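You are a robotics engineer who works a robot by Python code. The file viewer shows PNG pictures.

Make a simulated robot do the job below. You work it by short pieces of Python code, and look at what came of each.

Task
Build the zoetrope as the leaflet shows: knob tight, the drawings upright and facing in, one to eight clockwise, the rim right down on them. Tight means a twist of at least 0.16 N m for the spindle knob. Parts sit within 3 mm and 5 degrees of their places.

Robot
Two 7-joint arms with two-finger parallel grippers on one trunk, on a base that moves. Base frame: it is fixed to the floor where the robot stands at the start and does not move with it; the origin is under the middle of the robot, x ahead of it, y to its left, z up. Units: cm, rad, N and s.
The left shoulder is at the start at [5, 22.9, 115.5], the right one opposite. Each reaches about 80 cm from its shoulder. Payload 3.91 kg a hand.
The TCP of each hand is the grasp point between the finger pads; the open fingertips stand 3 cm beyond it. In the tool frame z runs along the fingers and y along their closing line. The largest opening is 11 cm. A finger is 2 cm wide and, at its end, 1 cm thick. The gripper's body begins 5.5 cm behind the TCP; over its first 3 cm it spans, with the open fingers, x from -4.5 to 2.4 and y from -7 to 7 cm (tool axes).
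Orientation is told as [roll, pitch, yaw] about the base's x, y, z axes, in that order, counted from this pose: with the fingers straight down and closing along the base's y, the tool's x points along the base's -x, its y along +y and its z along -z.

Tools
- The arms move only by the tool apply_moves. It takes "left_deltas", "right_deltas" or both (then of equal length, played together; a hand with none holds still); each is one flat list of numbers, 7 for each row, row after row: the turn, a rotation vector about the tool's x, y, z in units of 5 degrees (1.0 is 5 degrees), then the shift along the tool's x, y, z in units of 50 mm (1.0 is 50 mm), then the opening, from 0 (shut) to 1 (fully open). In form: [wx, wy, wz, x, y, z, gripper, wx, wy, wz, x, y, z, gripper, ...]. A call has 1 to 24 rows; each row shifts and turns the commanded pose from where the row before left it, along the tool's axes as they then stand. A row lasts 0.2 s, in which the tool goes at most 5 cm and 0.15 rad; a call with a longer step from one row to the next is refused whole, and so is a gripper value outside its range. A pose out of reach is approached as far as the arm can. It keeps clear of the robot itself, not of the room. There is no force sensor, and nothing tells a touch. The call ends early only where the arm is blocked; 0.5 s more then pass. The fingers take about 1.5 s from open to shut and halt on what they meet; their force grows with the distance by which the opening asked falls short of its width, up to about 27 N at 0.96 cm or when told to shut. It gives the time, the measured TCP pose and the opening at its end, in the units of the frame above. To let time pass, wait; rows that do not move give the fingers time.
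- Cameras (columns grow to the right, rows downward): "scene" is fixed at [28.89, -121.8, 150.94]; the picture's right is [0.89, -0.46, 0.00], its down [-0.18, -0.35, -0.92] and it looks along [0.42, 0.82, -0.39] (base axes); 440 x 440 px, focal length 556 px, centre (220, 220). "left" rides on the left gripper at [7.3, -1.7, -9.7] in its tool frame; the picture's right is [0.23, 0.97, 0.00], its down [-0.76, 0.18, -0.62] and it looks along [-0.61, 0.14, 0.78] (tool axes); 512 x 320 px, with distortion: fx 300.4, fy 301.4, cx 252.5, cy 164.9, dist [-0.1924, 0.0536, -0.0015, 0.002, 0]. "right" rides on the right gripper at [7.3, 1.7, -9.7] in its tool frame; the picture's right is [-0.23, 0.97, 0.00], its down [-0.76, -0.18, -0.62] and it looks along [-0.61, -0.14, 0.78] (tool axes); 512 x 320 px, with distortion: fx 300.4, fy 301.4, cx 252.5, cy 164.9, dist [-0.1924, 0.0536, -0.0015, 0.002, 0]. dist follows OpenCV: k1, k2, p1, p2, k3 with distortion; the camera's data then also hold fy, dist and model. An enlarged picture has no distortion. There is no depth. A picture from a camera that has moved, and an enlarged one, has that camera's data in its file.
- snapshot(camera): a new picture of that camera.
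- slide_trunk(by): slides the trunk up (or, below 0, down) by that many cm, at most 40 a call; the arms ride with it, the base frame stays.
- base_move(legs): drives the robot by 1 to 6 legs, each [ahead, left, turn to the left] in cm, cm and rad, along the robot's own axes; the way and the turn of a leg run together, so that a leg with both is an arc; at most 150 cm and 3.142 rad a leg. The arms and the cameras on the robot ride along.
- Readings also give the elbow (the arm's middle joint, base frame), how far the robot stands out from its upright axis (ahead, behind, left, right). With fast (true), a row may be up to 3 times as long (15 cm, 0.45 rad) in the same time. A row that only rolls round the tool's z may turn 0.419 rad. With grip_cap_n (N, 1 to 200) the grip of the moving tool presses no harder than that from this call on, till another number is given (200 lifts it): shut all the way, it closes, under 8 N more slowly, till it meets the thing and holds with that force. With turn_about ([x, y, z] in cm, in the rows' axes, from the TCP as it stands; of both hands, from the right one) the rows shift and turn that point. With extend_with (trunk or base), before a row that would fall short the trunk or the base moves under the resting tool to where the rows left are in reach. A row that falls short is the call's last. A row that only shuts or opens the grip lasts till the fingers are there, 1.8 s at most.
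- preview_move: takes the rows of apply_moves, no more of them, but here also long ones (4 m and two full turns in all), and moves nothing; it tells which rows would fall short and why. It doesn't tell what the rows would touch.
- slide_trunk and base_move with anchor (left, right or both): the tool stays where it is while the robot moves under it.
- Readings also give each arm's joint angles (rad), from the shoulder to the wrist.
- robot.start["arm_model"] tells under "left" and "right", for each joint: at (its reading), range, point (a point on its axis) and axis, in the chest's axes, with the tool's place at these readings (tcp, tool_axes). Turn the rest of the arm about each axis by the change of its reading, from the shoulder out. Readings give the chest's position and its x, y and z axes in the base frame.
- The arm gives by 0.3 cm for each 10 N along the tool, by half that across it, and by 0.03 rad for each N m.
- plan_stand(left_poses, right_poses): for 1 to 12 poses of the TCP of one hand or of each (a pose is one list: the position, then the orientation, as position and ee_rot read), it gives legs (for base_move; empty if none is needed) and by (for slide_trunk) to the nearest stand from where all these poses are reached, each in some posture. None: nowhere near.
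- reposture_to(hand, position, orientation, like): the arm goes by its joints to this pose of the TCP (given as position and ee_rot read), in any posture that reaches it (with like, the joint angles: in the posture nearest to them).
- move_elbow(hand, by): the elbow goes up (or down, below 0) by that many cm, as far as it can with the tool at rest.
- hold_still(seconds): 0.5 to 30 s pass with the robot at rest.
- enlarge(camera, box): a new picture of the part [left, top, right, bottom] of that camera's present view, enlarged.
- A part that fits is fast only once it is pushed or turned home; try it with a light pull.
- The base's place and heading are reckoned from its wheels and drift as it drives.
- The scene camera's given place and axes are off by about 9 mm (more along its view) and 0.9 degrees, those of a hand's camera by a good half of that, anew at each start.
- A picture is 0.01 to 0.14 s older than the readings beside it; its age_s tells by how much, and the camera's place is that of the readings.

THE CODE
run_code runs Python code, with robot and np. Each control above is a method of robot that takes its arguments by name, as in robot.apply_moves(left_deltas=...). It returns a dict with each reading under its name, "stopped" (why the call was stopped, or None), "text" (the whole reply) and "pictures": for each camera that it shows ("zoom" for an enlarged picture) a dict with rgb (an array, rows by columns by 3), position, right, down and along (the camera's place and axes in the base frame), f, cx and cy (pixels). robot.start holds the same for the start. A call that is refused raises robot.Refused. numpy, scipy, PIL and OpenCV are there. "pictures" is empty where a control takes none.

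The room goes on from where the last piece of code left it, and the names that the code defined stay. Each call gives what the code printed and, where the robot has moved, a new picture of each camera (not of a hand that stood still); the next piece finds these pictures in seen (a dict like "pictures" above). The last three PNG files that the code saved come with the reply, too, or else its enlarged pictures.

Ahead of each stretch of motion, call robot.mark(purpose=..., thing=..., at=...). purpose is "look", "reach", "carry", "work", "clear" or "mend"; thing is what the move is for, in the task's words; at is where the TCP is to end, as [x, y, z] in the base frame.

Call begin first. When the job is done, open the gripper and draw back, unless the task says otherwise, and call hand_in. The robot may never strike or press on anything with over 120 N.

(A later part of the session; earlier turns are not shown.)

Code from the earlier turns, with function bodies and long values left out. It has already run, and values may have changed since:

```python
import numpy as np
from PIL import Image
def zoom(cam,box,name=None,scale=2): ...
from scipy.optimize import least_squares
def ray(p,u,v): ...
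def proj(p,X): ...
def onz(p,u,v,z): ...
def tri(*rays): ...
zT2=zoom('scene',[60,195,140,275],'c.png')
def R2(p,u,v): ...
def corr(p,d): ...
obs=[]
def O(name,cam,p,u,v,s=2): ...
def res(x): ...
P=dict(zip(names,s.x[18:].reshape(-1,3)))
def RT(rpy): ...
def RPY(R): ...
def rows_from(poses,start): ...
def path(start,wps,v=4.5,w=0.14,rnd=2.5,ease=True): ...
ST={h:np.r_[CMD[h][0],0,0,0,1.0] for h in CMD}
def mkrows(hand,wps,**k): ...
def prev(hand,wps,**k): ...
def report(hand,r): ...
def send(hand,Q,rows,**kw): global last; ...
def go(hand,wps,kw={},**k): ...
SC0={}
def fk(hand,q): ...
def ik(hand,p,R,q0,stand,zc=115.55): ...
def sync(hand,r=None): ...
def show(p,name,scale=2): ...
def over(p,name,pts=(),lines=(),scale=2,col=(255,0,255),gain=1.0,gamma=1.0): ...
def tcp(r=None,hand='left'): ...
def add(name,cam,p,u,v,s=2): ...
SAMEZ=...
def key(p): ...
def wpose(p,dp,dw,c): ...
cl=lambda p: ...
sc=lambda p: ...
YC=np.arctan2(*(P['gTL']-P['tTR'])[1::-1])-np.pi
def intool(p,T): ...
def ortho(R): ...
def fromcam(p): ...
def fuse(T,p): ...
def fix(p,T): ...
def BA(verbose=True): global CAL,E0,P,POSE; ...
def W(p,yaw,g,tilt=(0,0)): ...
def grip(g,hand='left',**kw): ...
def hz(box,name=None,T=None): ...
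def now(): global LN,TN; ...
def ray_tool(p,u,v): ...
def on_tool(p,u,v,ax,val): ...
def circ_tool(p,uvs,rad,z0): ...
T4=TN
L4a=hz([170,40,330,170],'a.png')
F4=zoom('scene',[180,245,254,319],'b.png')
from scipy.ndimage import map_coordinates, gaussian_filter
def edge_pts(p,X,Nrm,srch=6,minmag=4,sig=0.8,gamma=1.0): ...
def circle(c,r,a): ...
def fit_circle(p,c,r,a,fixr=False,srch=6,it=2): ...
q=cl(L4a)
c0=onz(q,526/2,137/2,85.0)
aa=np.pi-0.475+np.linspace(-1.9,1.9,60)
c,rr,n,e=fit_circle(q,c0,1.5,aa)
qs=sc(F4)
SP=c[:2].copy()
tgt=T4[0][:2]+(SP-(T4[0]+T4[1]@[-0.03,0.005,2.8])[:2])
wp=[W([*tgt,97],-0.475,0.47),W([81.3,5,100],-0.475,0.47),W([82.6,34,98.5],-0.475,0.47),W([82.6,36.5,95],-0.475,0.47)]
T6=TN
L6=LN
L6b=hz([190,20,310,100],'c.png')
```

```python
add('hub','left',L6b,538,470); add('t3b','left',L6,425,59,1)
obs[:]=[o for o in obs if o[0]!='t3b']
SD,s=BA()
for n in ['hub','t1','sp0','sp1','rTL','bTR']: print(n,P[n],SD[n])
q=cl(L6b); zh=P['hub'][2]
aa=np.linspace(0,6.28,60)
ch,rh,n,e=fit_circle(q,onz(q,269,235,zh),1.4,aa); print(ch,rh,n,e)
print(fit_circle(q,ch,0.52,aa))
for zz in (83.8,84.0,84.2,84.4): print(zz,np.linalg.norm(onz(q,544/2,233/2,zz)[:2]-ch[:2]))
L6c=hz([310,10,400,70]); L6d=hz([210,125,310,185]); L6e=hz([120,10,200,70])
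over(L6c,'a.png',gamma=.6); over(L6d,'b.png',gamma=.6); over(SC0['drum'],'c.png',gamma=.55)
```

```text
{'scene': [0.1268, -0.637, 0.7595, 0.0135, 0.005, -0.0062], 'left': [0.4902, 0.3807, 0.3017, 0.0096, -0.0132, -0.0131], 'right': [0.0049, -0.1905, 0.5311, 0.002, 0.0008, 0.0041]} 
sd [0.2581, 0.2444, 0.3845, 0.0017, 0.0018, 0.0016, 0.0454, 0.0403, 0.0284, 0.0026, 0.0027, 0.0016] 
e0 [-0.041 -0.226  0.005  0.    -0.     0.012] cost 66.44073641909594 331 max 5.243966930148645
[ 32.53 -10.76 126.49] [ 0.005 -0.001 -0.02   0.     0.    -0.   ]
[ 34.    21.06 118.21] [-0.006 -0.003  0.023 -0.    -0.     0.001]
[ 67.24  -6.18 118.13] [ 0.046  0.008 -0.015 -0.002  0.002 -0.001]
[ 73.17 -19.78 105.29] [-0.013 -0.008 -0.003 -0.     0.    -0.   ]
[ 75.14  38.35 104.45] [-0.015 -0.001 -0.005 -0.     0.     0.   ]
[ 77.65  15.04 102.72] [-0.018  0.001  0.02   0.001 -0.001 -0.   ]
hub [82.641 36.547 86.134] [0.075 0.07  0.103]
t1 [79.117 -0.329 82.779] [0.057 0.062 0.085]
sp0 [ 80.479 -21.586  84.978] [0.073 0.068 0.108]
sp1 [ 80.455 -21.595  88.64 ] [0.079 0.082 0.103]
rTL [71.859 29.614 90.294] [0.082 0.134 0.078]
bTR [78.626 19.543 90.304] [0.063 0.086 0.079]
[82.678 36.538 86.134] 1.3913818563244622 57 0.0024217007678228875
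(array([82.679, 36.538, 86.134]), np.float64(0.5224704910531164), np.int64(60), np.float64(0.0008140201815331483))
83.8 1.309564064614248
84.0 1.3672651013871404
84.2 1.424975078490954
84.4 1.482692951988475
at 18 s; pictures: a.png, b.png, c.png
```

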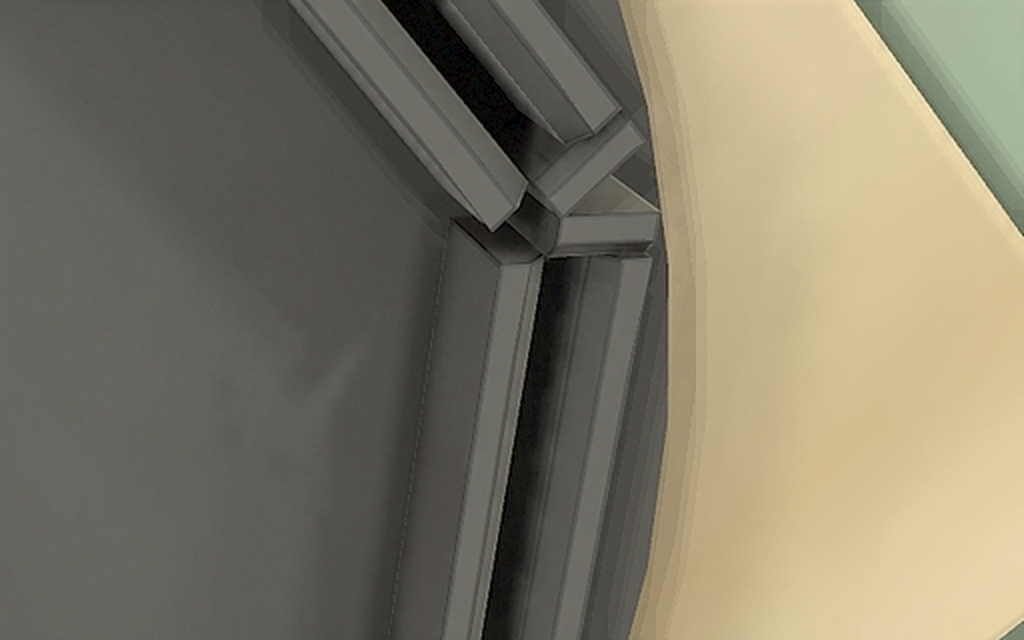

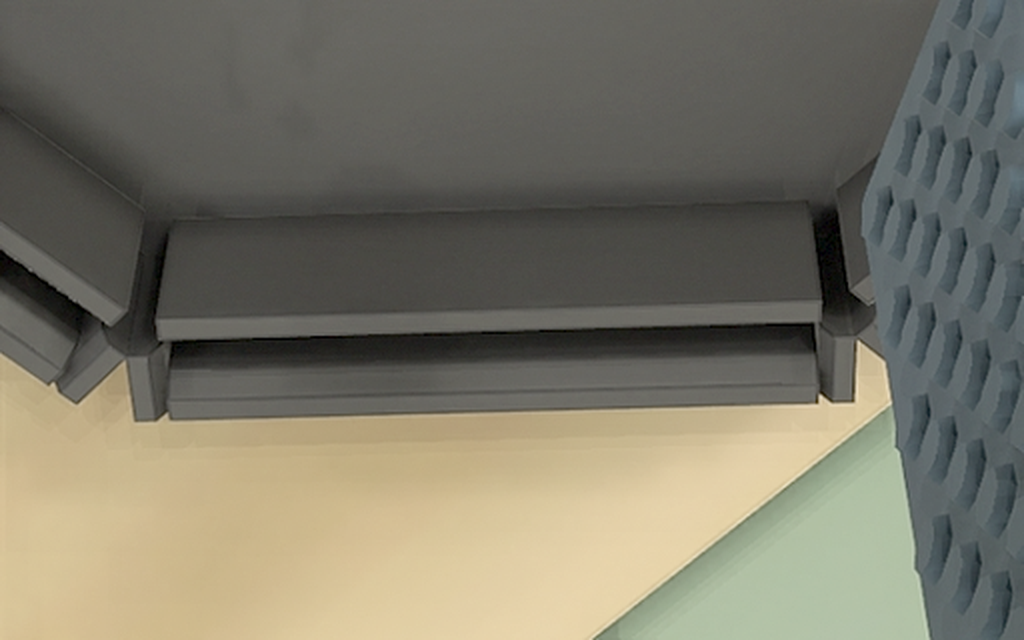

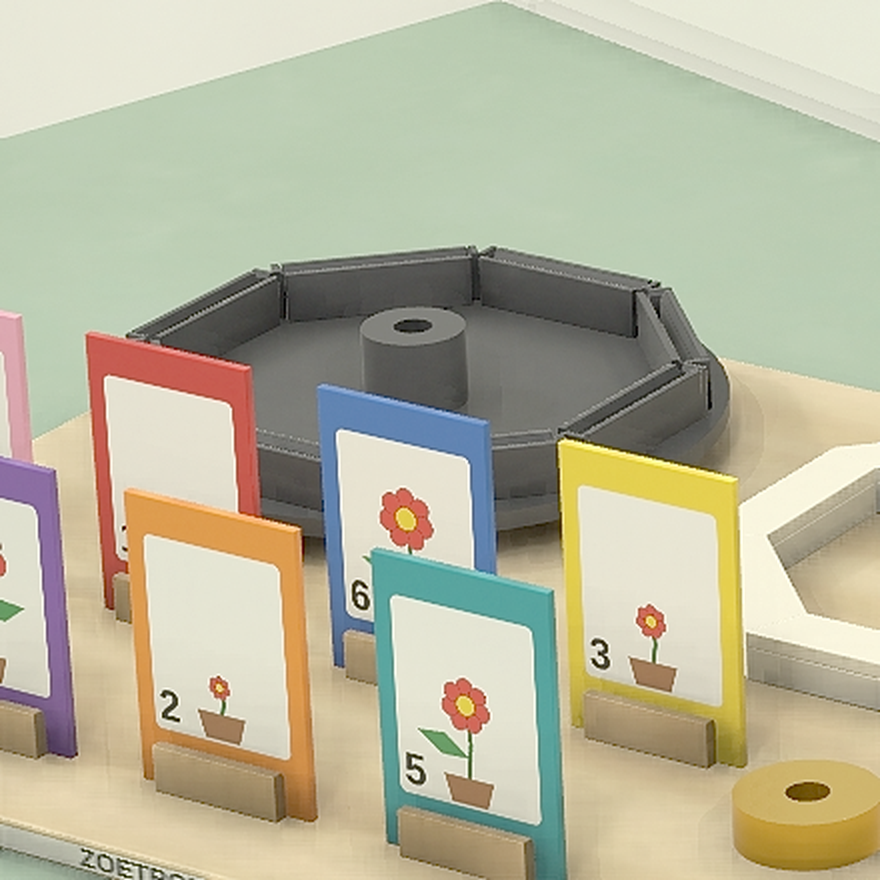

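```python
q=cl(L6d)
for zz in (85.4,85.6):
    for nm,a,b in [('in-in',(156,322),(821,299)),('in-out',(156,341),(822,321)),('out-in',(170,403),(816,385)),('out-out',(170,419),(817,402))]:
        A=onz(q,a[0]/2,a[1]/2,zz);B=onz(q,b[0]/2,b[1]/2,zz); m=(A+B)/2-ch; print(zz,nm,np.linalg.norm(A-B).round(2),np.linalg.norm(m[:2]).round(2),np.degrees(np.arctan2(m[1],m[0])).round(1),np.degrees(np.arctan2(*(B-A)[1::-1])).round(1)-90)
A=onz(q,171/2,111,84.1);B=onz(q,404,101,84.1); print('base',np.linalg.norm(A-B),np.linalg.norm(((A+B)/2-ch)[:2]))
OFF=T6[0]-ST['left'][:3]
go('left',[W([ch[0],ch[1],92],-0.475,0.44),W([ch[0],ch[1],87.4],-0.475,0.40)],v=2.5,rnd=1)
grip(0,grip_cap_n=27)
now(); T7=TN; L7=hz([170,70,330,170],'a.png')
```

```text
85.4 in-in 5.13 6.53 -11.1 -10.700000000000003
85.4 in-out 5.16 6.72 -11.2 -11.0
85.4 out-in 5.08 7.34 -11.1 -11.099999999999994
85.4 out-out 5.11 7.5 -11.1 -11.200000000000003
85.6 in-in 5.07 6.38 -11.1 -10.700000000000003
85.6 in-out 5.11 6.58 -11.1 -11.0
85.6 out-in 5.03 7.18 -11.0 -11.099999999999994
85.6 out-out 5.06 7.35 -11.1 -11.200000000000003
base 5.119035882689598 6.492073820232022
t 19.1 stop None pos [82.83 36.47 87.45] rot [-0.006  0.    -0.478] err [ 0.059 -0.033 -0.03 ] [-0.005  0.003 -0.003] grip 4.41 q [ 1.194  1.459 -1.442  1.077  1.656 -1.339 -0.578] chest [28.69, -16.39, 115.13]
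t 19.8 stop None pos [82.82 36.65 87.59] rot [-0.004  0.    -0.478] err [0.049 0.147 0.11 ] [-0.004  0.002 -0.003] grip 2.64 q [ 1.194  1.459 -1.44   1.077  1.655 -1.34  -0.578] chest [28.69, -16.39, 115.13]
fused [82.701 36.523 87.562] [-0.004  0.001 -0.479] fused-cmd [-0.071  0.02   0.082]
at 20 s; pictures: scene, left, a.png
```

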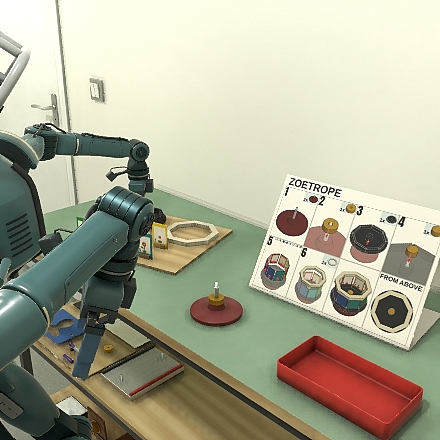

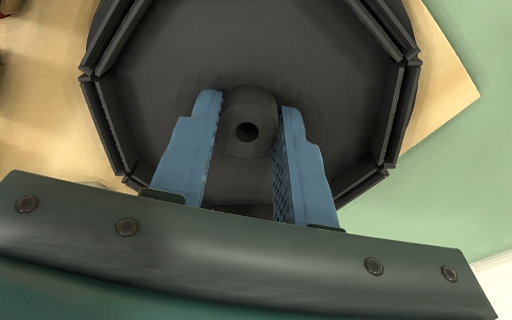

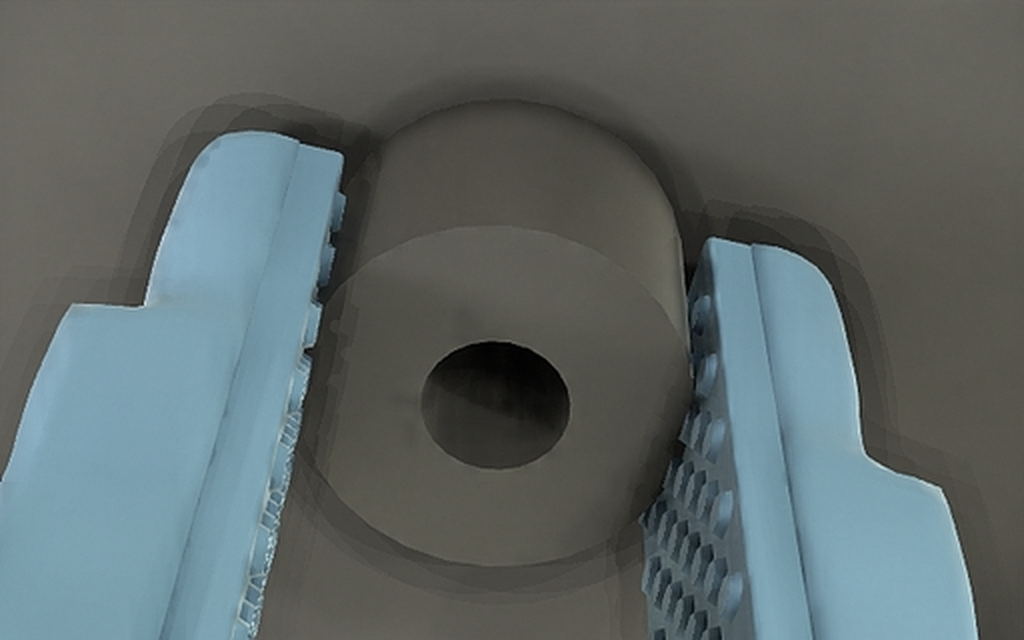

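```python
def hole_tool(p,r0,zt0,uv):
    q=cl(p); T=p['T']; out=[]
    z=(T[0]+T[1]@[0,0,zt0])[2]
    c,r,n,e=fit_circle(q,onz(q,uv[0]/2,uv[1]/2,z),r0,np.linspace(0,6.28,60))
    o=q['position']; c2=o+(c-o)*r0/r
    return T[1].T@(c-T[0]),r,T[1].T@(c2-T[0])
print(hole_tool(L7,0.525,1.42,(496,403)))
OFF=np.array([0.05,0,0.1])
wp=[W([82.68,36.54,99.5],-0.475,0),W([82.3,20,100.5],-0.5,0),W([80.6,-15,99.5],-0.58,0),W([SP[0],SP[1],97],-0.6,0)]
prev('left',wp)
robot.mark(purpose='carry',thing='drum floor',at=[SP[0],SP[1],90])
go('left',wp,v=4.0); now(); T8=TN; L8=LN
L8a=hz([170,70,330,170],'a.png'); F8=zoom('scene',[175,240,259,324]); over(F8,'b.png',gamma=.7)
```

```text
(array([ 0.095, -0.008,  1.42 ]), np.float64(0.5220929945063453), array([ 0.057, -0.002,  1.482]))
17 rows: every row is in reach
t 24.1 stop None pos [ 80.64 -21.46  96.94] rot [-0.001  0.003 -0.597] err [0.201 0.115 0.04 ] [0.001 0.003 0.003] grip 2.63 q [ 1.464  0.443 -1.381  1.471  1.461 -1.707  0.709] chest [28.55, -16.51, 114.97]
fused [ 80.584 -21.526  97.007] [ 0.     0.003 -0.597] fused-cmd [0.145 0.049 0.107]
at 24 s; pictures: scene, left, a.png, b.png
```

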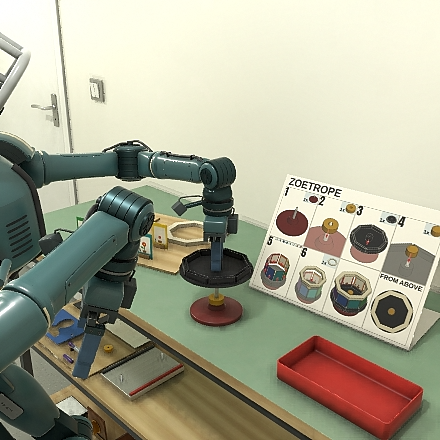

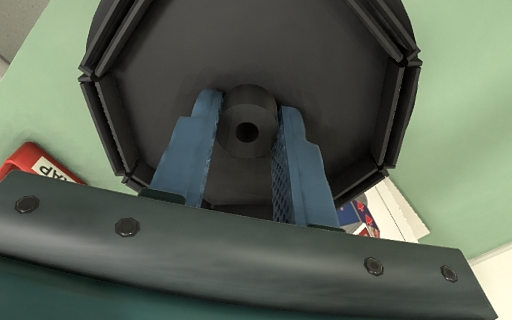

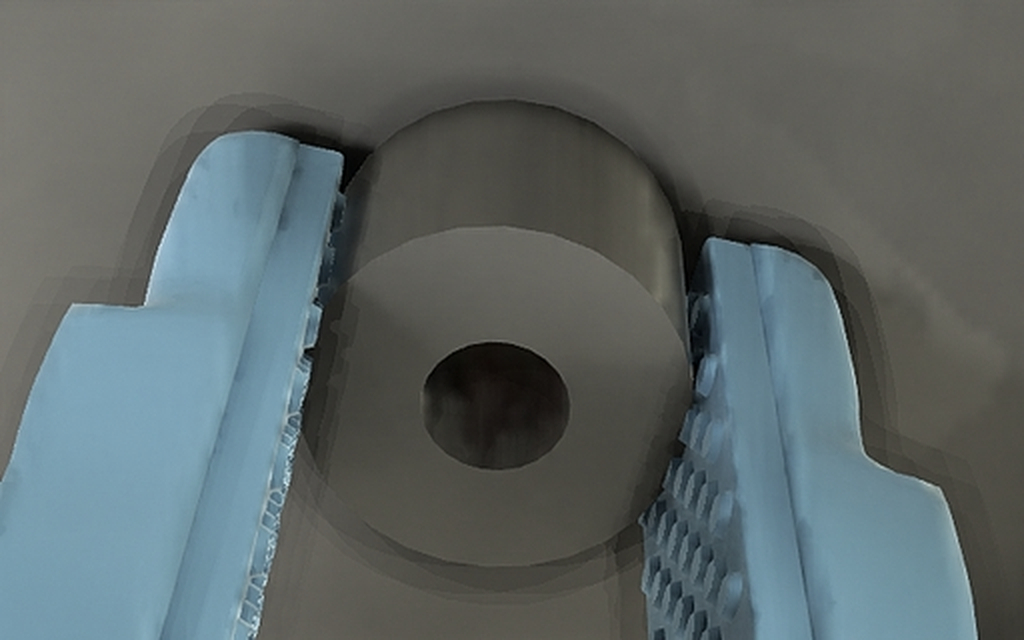

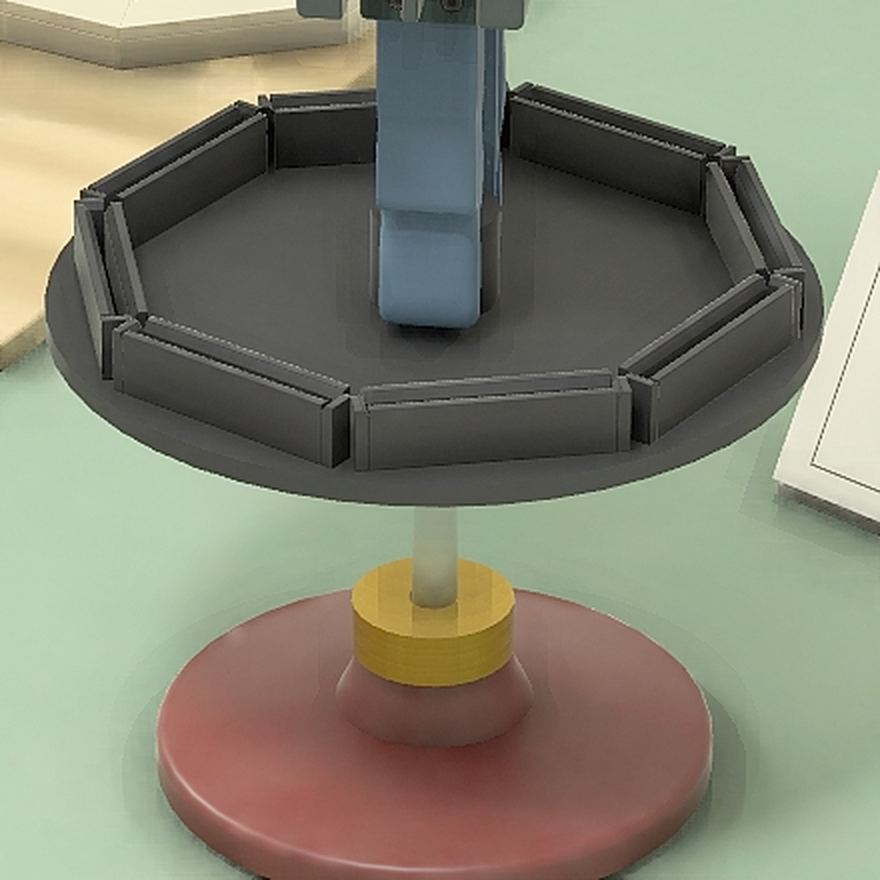

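```python
c=ST['left'][:3]+[-0.03,-0.06,0]
OFF=np.array([0.12,0.03,0.13])
go('left',[([c[0],c[1],95],[0,0,-0.6],0),([c[0],c[1],90.15-0.13],[0,0,-0.6],0)],v=1.0,rnd=0)
now(); L9=hz([170,70,330,170],'a.png'); F9=zoom('scene',[175,250,259,334]); over(F9,'b.png',gamma=.7)
```

```text
t 26.2 stop None pos [ 80.55 -21.63  90.24] rot [ 0.     0.    -0.597] err [0.141 0.005 0.22 ] [0.    0.    0.003] grip 2.63 q [ 1.36   0.443 -1.443  1.457  1.375 -1.583  0.7  ] chest [28.83, -16.51, 115.03]
fused [ 80.511 -21.629  90.227] [-0.001  0.    -0.597] fused-cmd [0.102 0.006 0.207]
at 26 s; pictures: scene, left, a.png, b.png
```

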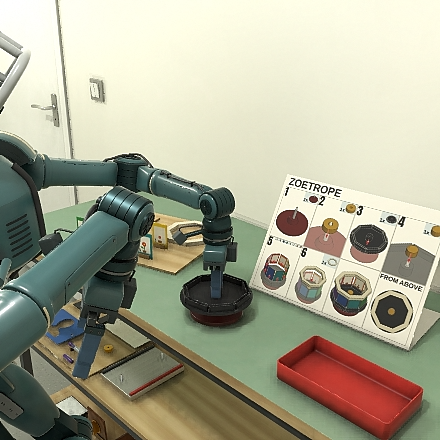

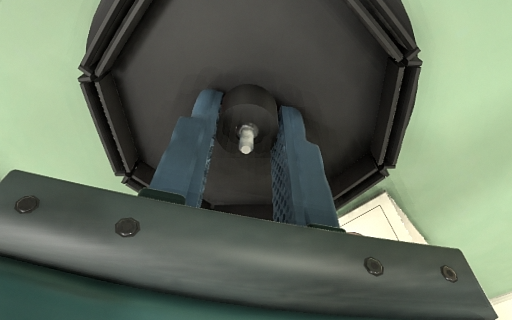

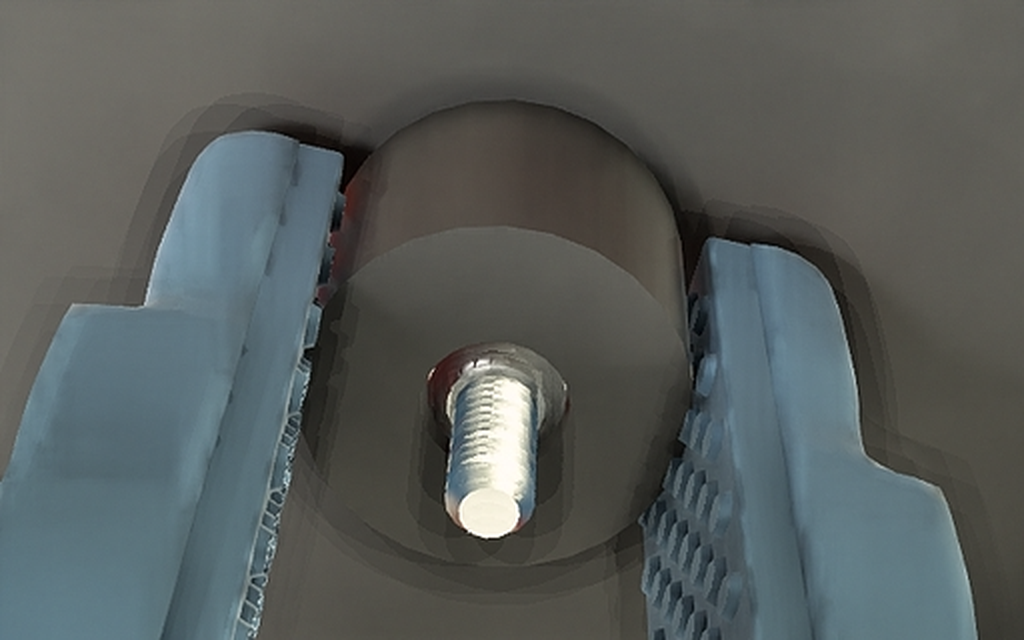

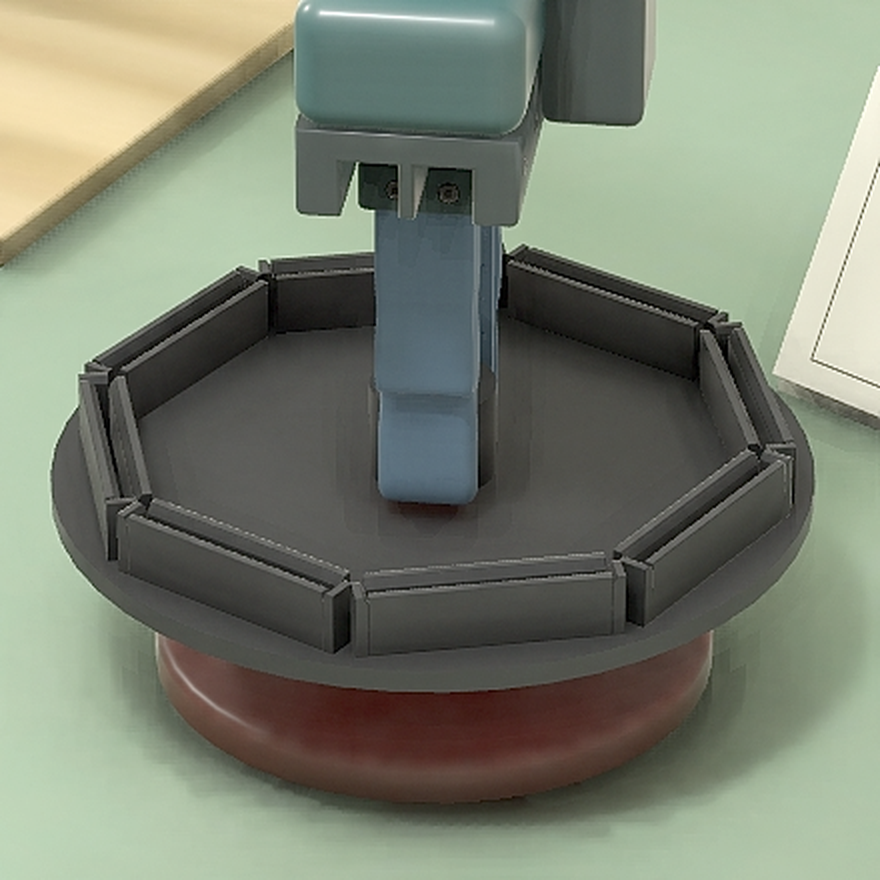

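```python
c=ST['left'][:3].copy()
go('left',[(c-[0,0,0.18],[0,0,-0.6],0)],v=1.0,rnd=0)
robot.mark(purpose='clear',thing='drum floor',at=[80.5,-21.6,97])
grip(0.4)
now(); L10=hz([170,70,330,170],'a.png')
q=sc(SC0['c1']); show(SC0['c1'],'b.png')
for zz in (84.2,84.5,84.8): print(onz(sc(zT2),370/2,410/2,zz))
print('bottom front',onz(sc(zT2),374/2,479/2,82.78))
for n in ['gTL','gTR','pTL','pTR','rTL','oTR','tTL','tTR','bTR','yTL','yTR']: print(n,P[n])
print('pink',onz(sc(zT2),367/2,152/2,90.3),onz(sc(zT2),512/2,183/2,90.3))
```

```text
t 26.6 stop None pos [ 80.49 -21.69  90.02] rot [ 0.     0.    -0.597] err [ 0.081 -0.055  0.18 ] [0.    0.    0.003] grip 2.63 q [ 1.356  0.442 -1.443  1.456  1.375 -1.581  0.698] chest [28.82, -16.5, 115.04]
t 27.4 stop None pos [ 80.37 -21.6   89.9 ] rot [ 0.     0.    -0.597] err [-0.039  0.035  0.06 ] [0.    0.    0.003] grip 4.42 q [ 1.354  0.445 -1.443  1.459  1.374 -1.581  0.7  ] chest [28.8, -16.49, 115.03]
fused [ 80.375 -21.615  89.949] [-0.001  0.001 -0.597] fused-cmd [-0.034  0.02   0.109]
[66.407 31.944 84.2  ]
[66.241 31.26  84.5  ]
[66.076 30.575 84.8  ]
bottom front [66.017 30.546 82.78 ]
gTL [61.664 31.354 90.305]
gTR [64.42  27.137 90.286]
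pTL [65.635 25.358 90.296]
pTR [68.543 21.378 90.289]
rTL [71.859 29.614 90.294]
oTR [72.453 15.416 90.307]
tTL [73.67  13.574 90.291]
tTR [76.461  9.525 90.304]
bTR [78.626 19.543 90.304]
yTL [79.869 17.715 90.305]
yTR [82.646 13.645 90.302]
pink [67.772 35.421 90.3  ] [70.653 31.411 90.3  ]
at 27 s; pictures: scene, left, a.png, b.png
```

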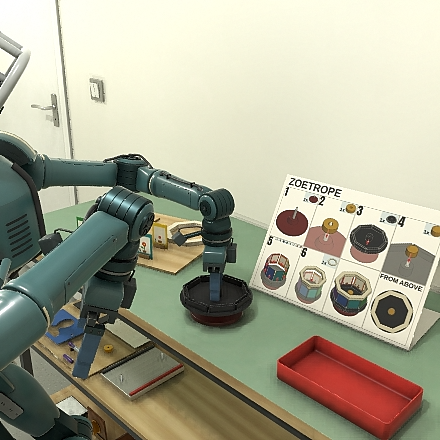

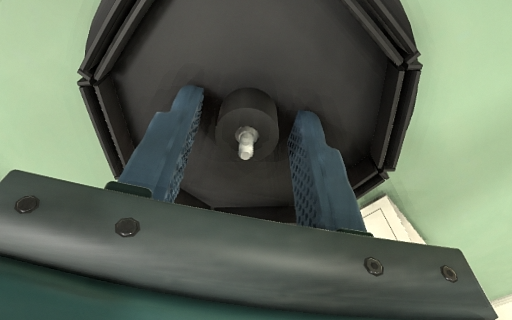

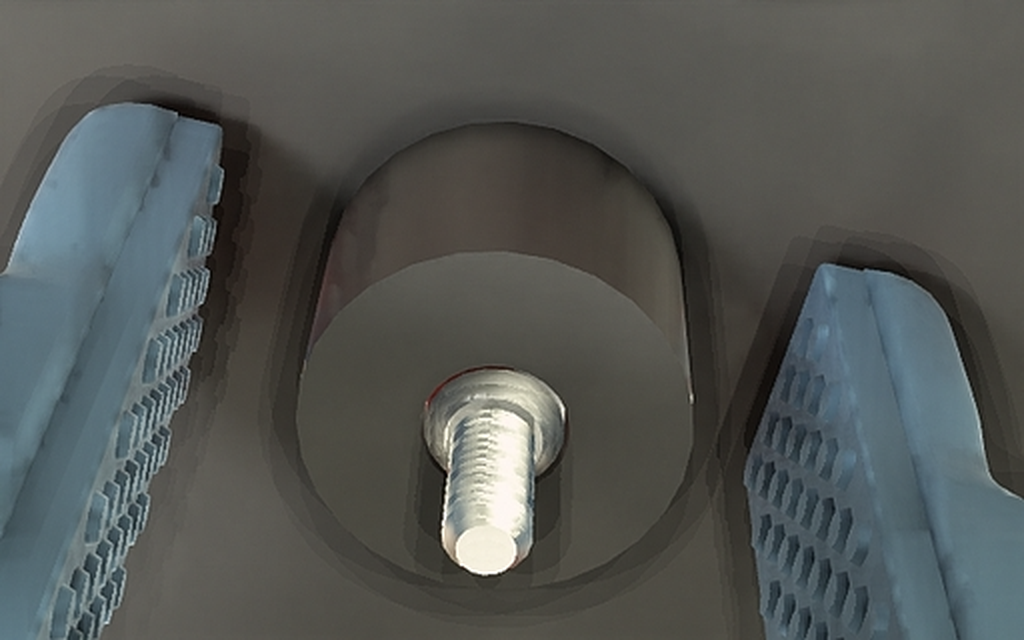

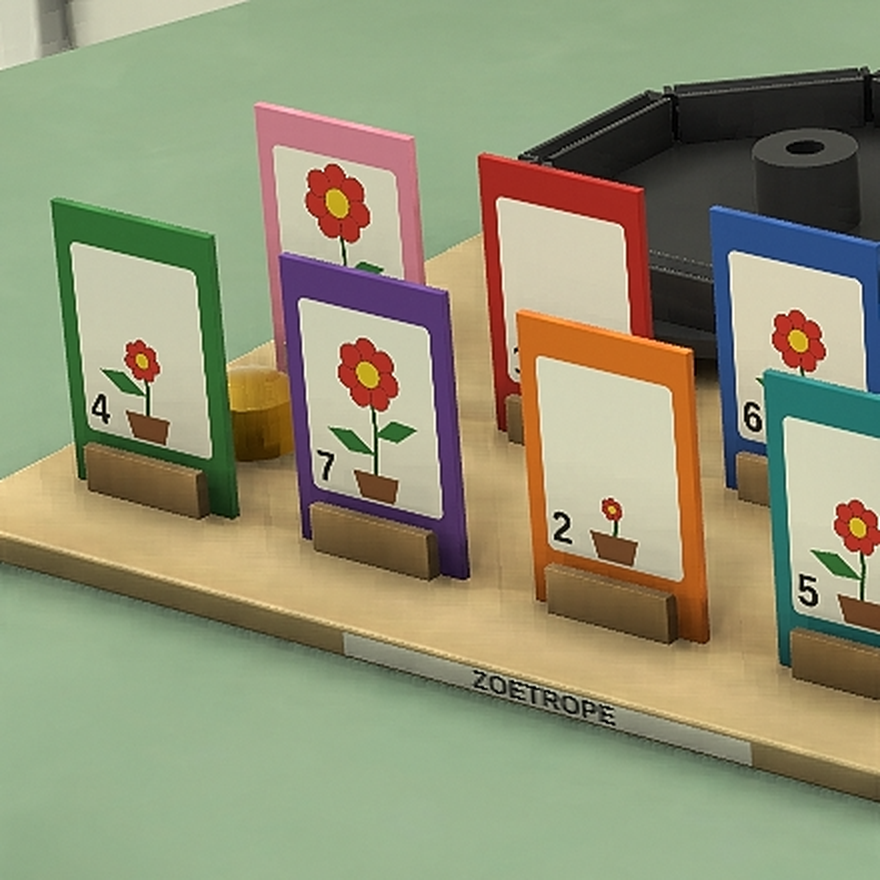

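```python
OFF=np.array([0.0,0.02,0.08]); YK=YC+np.pi/2
wp=[W([80.45,-21.6,98],-0.6,0.4),W([73,6,100],0.0,0.42),W([66.6,30,99],YK-0.03,0.42),W([66.3,31.7,95.5],YK,0.42)]
prev('left',wp)
robot.mark(purpose='reach',thing='spindle knob',at=[66.3,31.7,86])
go('left',wp); now(); T11=TN; L11=LN
L11a=hz([190,10,310,90],'a.png'); L11b=hz([40,0,340,190],'b.png'); F11=zoom('scene',[175,250,259,334]); over(F11,'c.png',gamma=.7)
```

```text
16 rows: every row is in reach
t 31.1 stop None pos [66.19 31.78 95.26] rot [-0.001  0.002  0.596] err [-0.11  0.1  -0.16] [-0.002  0.001 -0.002] grip 4.52 q [ 1.347  2.058 -1.47   1.92   1.639 -1.443  0.754] chest [28.64, -16.52, 114.9]
fused [66.095 31.79  95.285] [-0.001  0.002  0.596] fused-cmd [-0.205  0.11  -0.135]
at 31 s; pictures: scene, left, a.png, b.png, c.png
```

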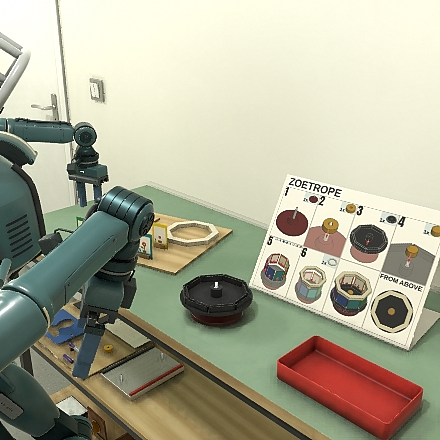

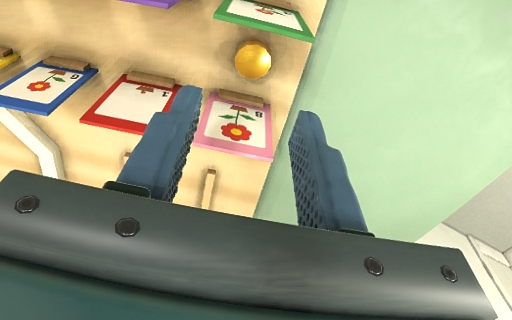

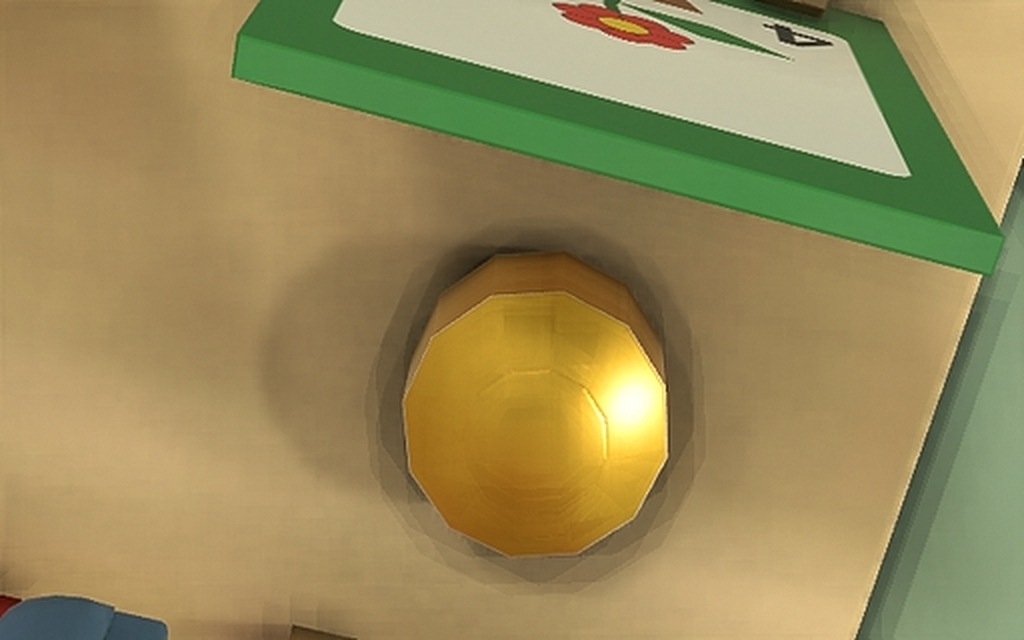

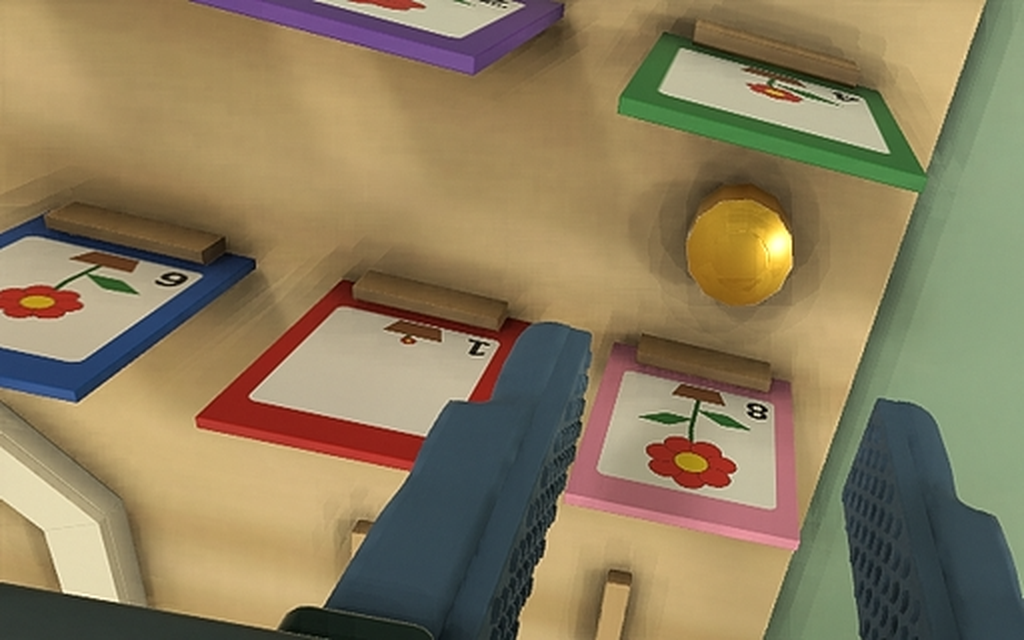

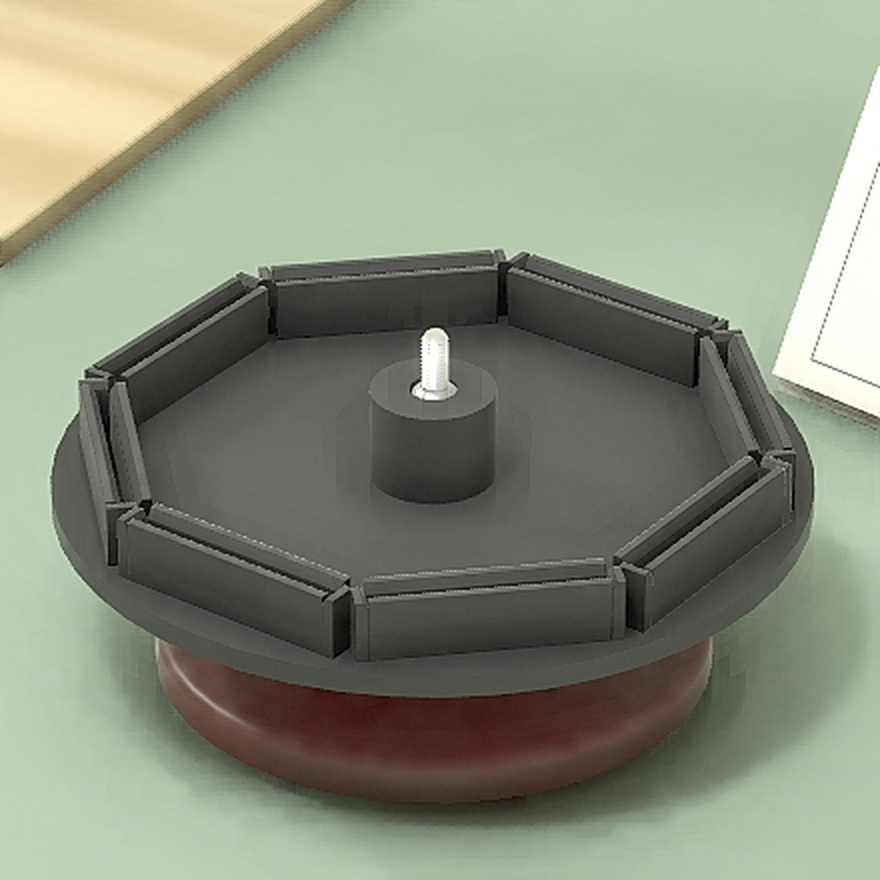

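```python
add('gTR','left',L11a,238,35); add('gTL','left',L11a,1004,237); add('gBL','left',L11a,883,20)
for n,uv in dict(pTL=(475,57),bBL=(254,259),kTL=(799,540),kTR=(566,492),rTR=(196,414),bTL=(78,388),f6=(36,302),f8=(690,462)).items(): add(n,'left',L11b,*uv)
zs=SC0['c1']
for n,uv in dict(kTL=(254,105),kTR=(413,139),rTR=(640,190),bTL=(710,208),f8=(337,203)).items(): add(n,'scene',zs,*uv)
SAMEZ[1]+=['kTL','kTR','rTR','bTL']
SD,s=BA()
for n in ['t1','gTL','gTR','pTL','pTR','kTL','kTR','rTL','rTR','bTL','bTR','sp0']: print(n,P[n],SD[n])
q=cl(L11a)
top=[(495,294),(563,292),(629,326),(665,388),(668,459),(637,519),(576,553),(509,555),(447,527),(411,471),(403,407),(434,336)]
bot=[(495,255),(562,253),(626,287)]
zt=P['t1'][2]-POSE[key(L11a)][2]
def kn(x):
    a=x[3]+np.arange(12)*np.pi/6*x_s
    V=np.stack([x[0]+x[2]*np.cos(a),x[1]+x[2]*np.sin(a),0*a+x[4]],1); B=V[:3].copy(); B[:,2]=zt
    return np.r_[(proj(q,V)*2-top).ravel(),(proj(q,B)*2-bot).ravel()]
x_s=-1
v0=onz(q,495/2,147,84.3)-onz(q,268,212,84.3)
s=least_squares(kn,[66.3,31.7,1.25,np.arctan2(v0[1],v0[0]),84.3]); print(s.x,np.abs(s.fun).max(),zt); KN=s.x
print('flat normals deg',(np.degrees(KN[3])+15)%30, 'YK',np.degrees(YK)%30)
```

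```text
{'scene': [0.2899, -0.5171, 0.5332, 0.014, 0.0039, -0.0049], 'left': [0.482, 0.4052, 0.2931, 0.0113, -0.0126, -0.0135], 'right': [-0.0272, -0.2081, 0.3553, 0.0026, -0.0012, 0.0049]} 
sd [0.2404, 0.225, 0.3409, 0.0015, 0.0017, 0.0013, 0.0395, 0.0367, 0.0284, 0.0024, 0.0023, 0.0015] 
e0 [-0.081 -0.038  0.006  0.    -0.     0.012] cost 78.06605396346777 373 max 5.702192778430302
[ 32.53 -10.76 126.49] [ 0.001 -0.002 -0.017  0.     0.    -0.001]
[ 34.    21.06 118.21] [-0.003  0.001  0.02  -0.001 -0.     0.001]
[ 61.05  26.27 105.  ] [ 0.066 -0.051  0.078 -0.001 -0.     0.001]
[ 67.24  -6.18 118.13] [ 0.043  0.008 -0.036 -0.001  0.002 -0.001]
[ 73.17 -19.78 105.29] [-0.029 -0.016 -0.008 -0.     0.    -0.   ]
[ 75.14  38.35 104.45] [-0.041  0.015 -0.017  0.     0.     0.   ]
[ 77.65  15.04 102.72] [-0.036  0.04  -0.013  0.    -0.001 -0.001]
t1 [79.092 -0.298 82.719] [0.056 0.055 0.075]
gTL [61.602 31.519 90.253] [0.056 0.072 0.068]
gTR [64.407 27.39  90.224] [0.052 0.064 0.068]
pTL [65.626 25.559 90.237] [0.053 0.064 0.067]
pTR [68.526 21.541 90.232] [0.068 0.097 0.069]
kTL [67.792 35.699 90.24 ] [0.065 0.088 0.07 ]
kTR [70.637 31.597 90.228] [0.065 0.077 0.069]
rTL [71.845 29.784 90.24 ] [0.072 0.104 0.069]
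rTR [74.614 25.607 90.246] [0.061 0.068 0.066]
bTL [75.794 23.809 90.232] [0.061 0.067 0.066]
bTR [78.612 19.617 90.251] [0.057 0.071 0.069]
sp0 [ 80.473 -21.6    84.888] [0.072 0.068 0.101]
[66.098 31.923  1.303 -1.992 83.98 ] 5.422848876072635 82.64139637465489
flat normals deg 20.860094834352083 YK 4.255009435192925
at 31 s; pictures: none, as the robot has not moved
```

```python
OFF=T11[0]-ST['left'][:3]; yk=np.radians(50.9)
go('left',[W([KN[0],KN[1],93],yk-0.05,0.38),W([KN[0],KN[1],91],yk,0.36),W([KN[0],KN[1],85.85],yk,0.35)],v=2.5,rnd=1)
grip(0,grip_cap_n=27)
now(); T12=TN; L12=hz([190,75,310,155],'a.png')
```

```text
t 32.9 stop None pos [66.34 31.92 86.06] rot [ 0.004 -0.001  0.891] err [0.037 0.107 0.075] [0.003 0.002 0.003] grip 3.81 q [ 1.304  1.969 -1.737  1.866  1.55  -1.148  1.08 ] chest [28.68, -16.53, 115.23]
t 33.9 stop None pos [66.33 31.93 86.06] rot [ 0.004 -0.001  0.891] err [0.027 0.117 0.075] [0.003 0.002 0.003] grip 2.47 q [ 1.304  1.969 -1.737  1.866  1.55  -1.148  1.08 ] chest [28.68, -16.53, 115.23]
fused [66.236 31.835 86.121] [ 0.004 -0.     0.892] fused-cmd [-0.067  0.023  0.136]
at 34 s; pictures: scene, left, a.png
```

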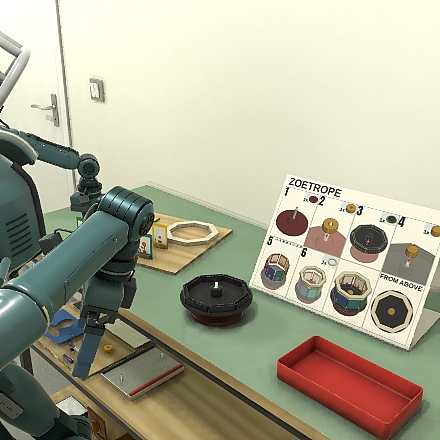

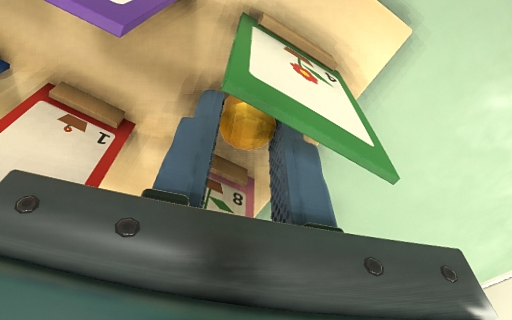

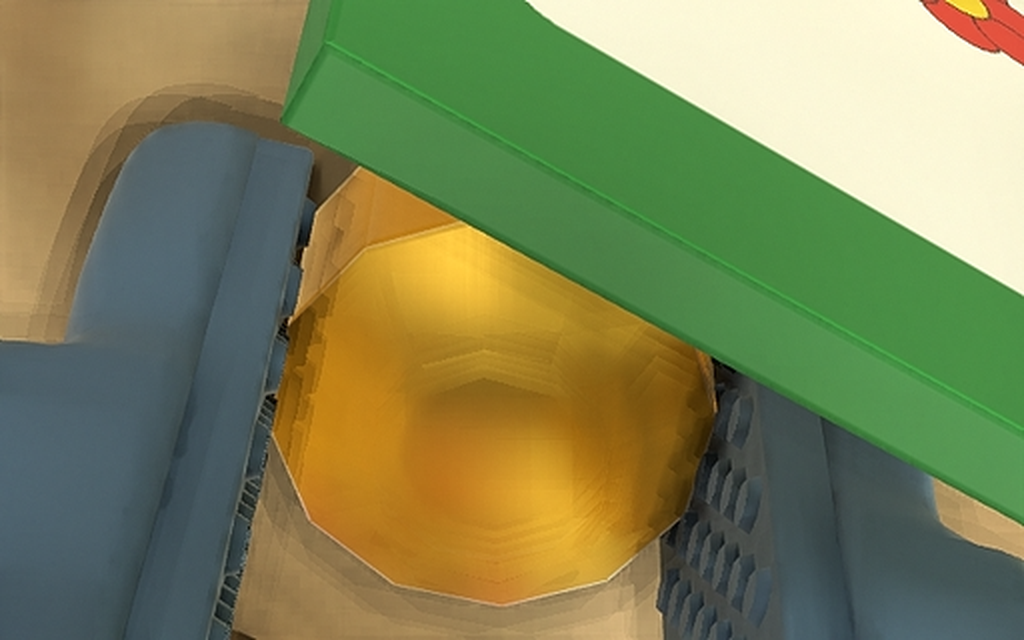

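```python
OFF=np.array([0.03,0.02,0.12]); Y0=1.55
c=ST['left'][:3].copy()
wp=[(c+[0,0,13],[0,0,yk],0),W([73,6,100],1.2,0),W([80,-19,98.5],Y0-0.03,0),W([SP[0],SP[1],95.3],Y0,0)]
prev('left',wp)
robot.mark(purpose='carry',thing='spindle knob',at=[SP[0],SP[1],93])
go('left',wp); now(); T13=TN; L13=LN
L13a=hz([170,50,330,170],'a.png'); F13=zoom('scene',[180,245,254,319]); over(F13,'b.png',gamma=.8)
```

```text
17 rows: every row is in reach
t 38.2 stop None pos [ 80.5  -21.52  95.23] rot [0.004 0.004 1.549] err [0.041 0.075 0.05 ] [-0.004  0.004 -0.001] grip 2.45 q [ 1.405  0.447 -1.365  1.477  1.414 -1.688  2.852] chest [28.62, -16.53, 115.27]
fused [ 80.476 -21.587  95.276] [0.004 0.003 1.549] fused-cmd [0.017 0.007 0.096]
at 38 s; pictures: scene, left, a.png, b.png
```

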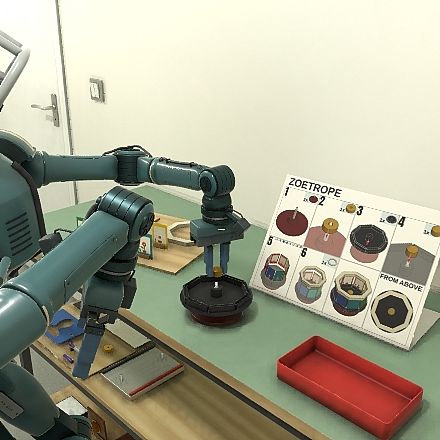

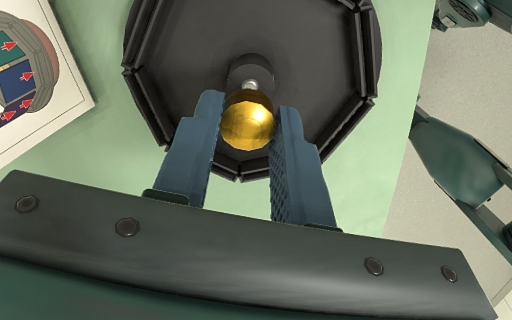

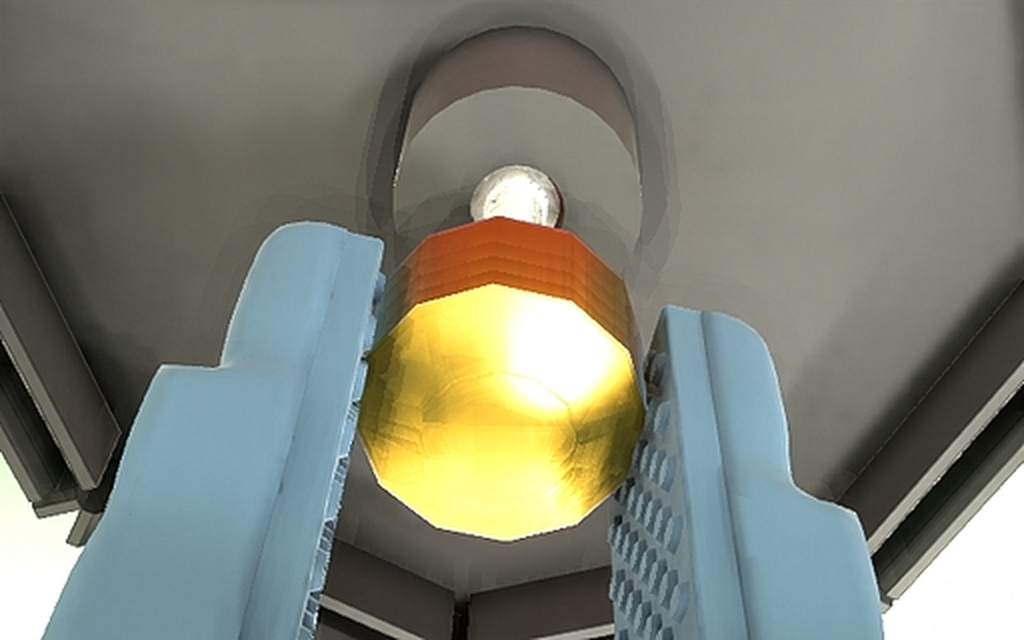

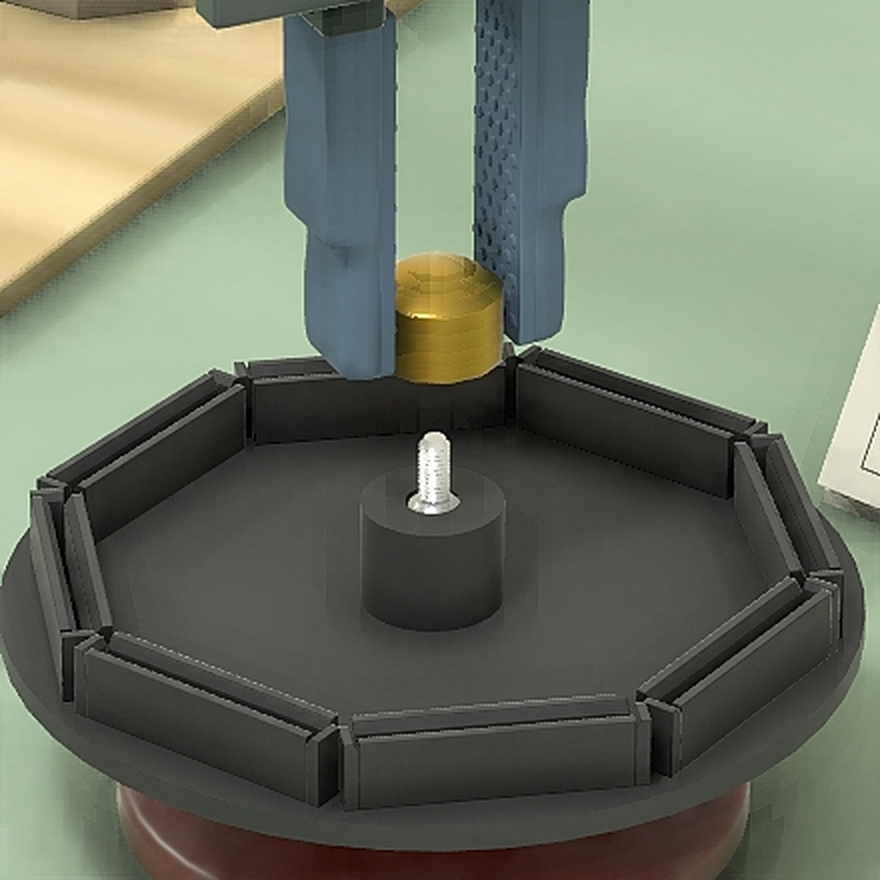

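```python
def ptool(p,X): T=p['T']; return proj(cl(p),T[0]+np.atleast_2d(X)@T[1].T)
top={0:(495,283),1:(572,300),2:(627,350),5:(580,526),6:(506,541),7:(433,525),8:(380,478),11:(419,302)}; bot={0:(497,215),1:(571,232),11:(427,234)}
def kn(x):
    r=[]
    for D,z in ((top,x[3]),(bot,x[4])):
        a=x[2]+np.array(list(D))*np.pi/6
        V=np.stack([x[0]+1.3*np.cos(a),x[1]+1.3*np.sin(a),0*a+z],1); r.append((ptool(L13a,V)*2-np.array(list(D.values()))).ravel())
    return np.concatenate(r)
s=least_squares(kn,[0,0,0,2,3.4]); print(s.x,np.abs(s.fun).max()); KT=s.x
q=cl(L13a)
ch,rh,n,e=fit_circle(q,onz(q,517/2,203/2,88.5),1.4,Y0+np.pi+np.linspace(-1.3,1.3,40)); print(ch,rh,n,e)
print('shoulder',onz(q,515/2,203/2,88.45))
kw=T13[0]+T13[1]@[KT[0],KT[1],KT[4]]; print('knob bottom',kw)
qs=sc(F13)
for nm,uv in dict(tip=(434.5,437),shoulder=(434,503),hubtop=(433,500),knobbot=(436,354)).items():
    o,d=ray(qs,uv[0]/2,uv[1]/2); print(nm,o+d*np.linalg.norm(SP-o[:2])/np.linalg.norm(d[:2]))
```

```text
[ 0.04  -0.004 -0.262  1.995  3.347] 4.502188950768755
[ 80.383 -21.501  88.5  ] 1.4190402452599808 39 0.0036042337969335314
shoulder [ 80.426 -21.586  88.45 ]
knob bottom [ 80.465 -21.637  91.929]
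tip [ 80.48  -21.57   90.043]
shoulder [ 80.477 -21.568  88.603]
hubtop [ 80.459 -21.559  88.668]
knobbot [ 80.5   -21.58   91.836]
at 38 s; pictures: none, as the robot has not moved
```

```python
c=ST['left'][:3]+[0,0.02,0]; Z13=c[2]
go('left',[(c-[0,0,2.15],[0,0,Y0],0)],v=0.8,rnd=0)
now(); 
def kview(name='b.png'):
    z=zoom('scene',[180,245,254,319]); a=np.clip(255*(z['rgb']/255.)**.8,0,255).astype(np.uint8)[110:330,110:330]
    Image.fromarray(a).resize((880,880),Image.LANCZOS).save(name); return z
F14=kview(); L14=hz([170,50,330,170],'a.png')
```

```text
t 39.3 stop None pos [ 80.47 -21.29  93.15] rot [0.004 0.004 1.549] err [0.011 0.285 0.12 ] [-0.004  0.004 -0.001] grip 2.45 q [ 1.37   0.449 -1.377  1.473  1.384 -1.655  2.847] chest [28.62, -16.53, 115.27]
fused [ 80.445 -21.407  93.152] [0.004 0.004 1.549] fused-cmd [-0.014  0.168  0.122]
at 39 s; pictures: scene, left, b.png, a.png
```

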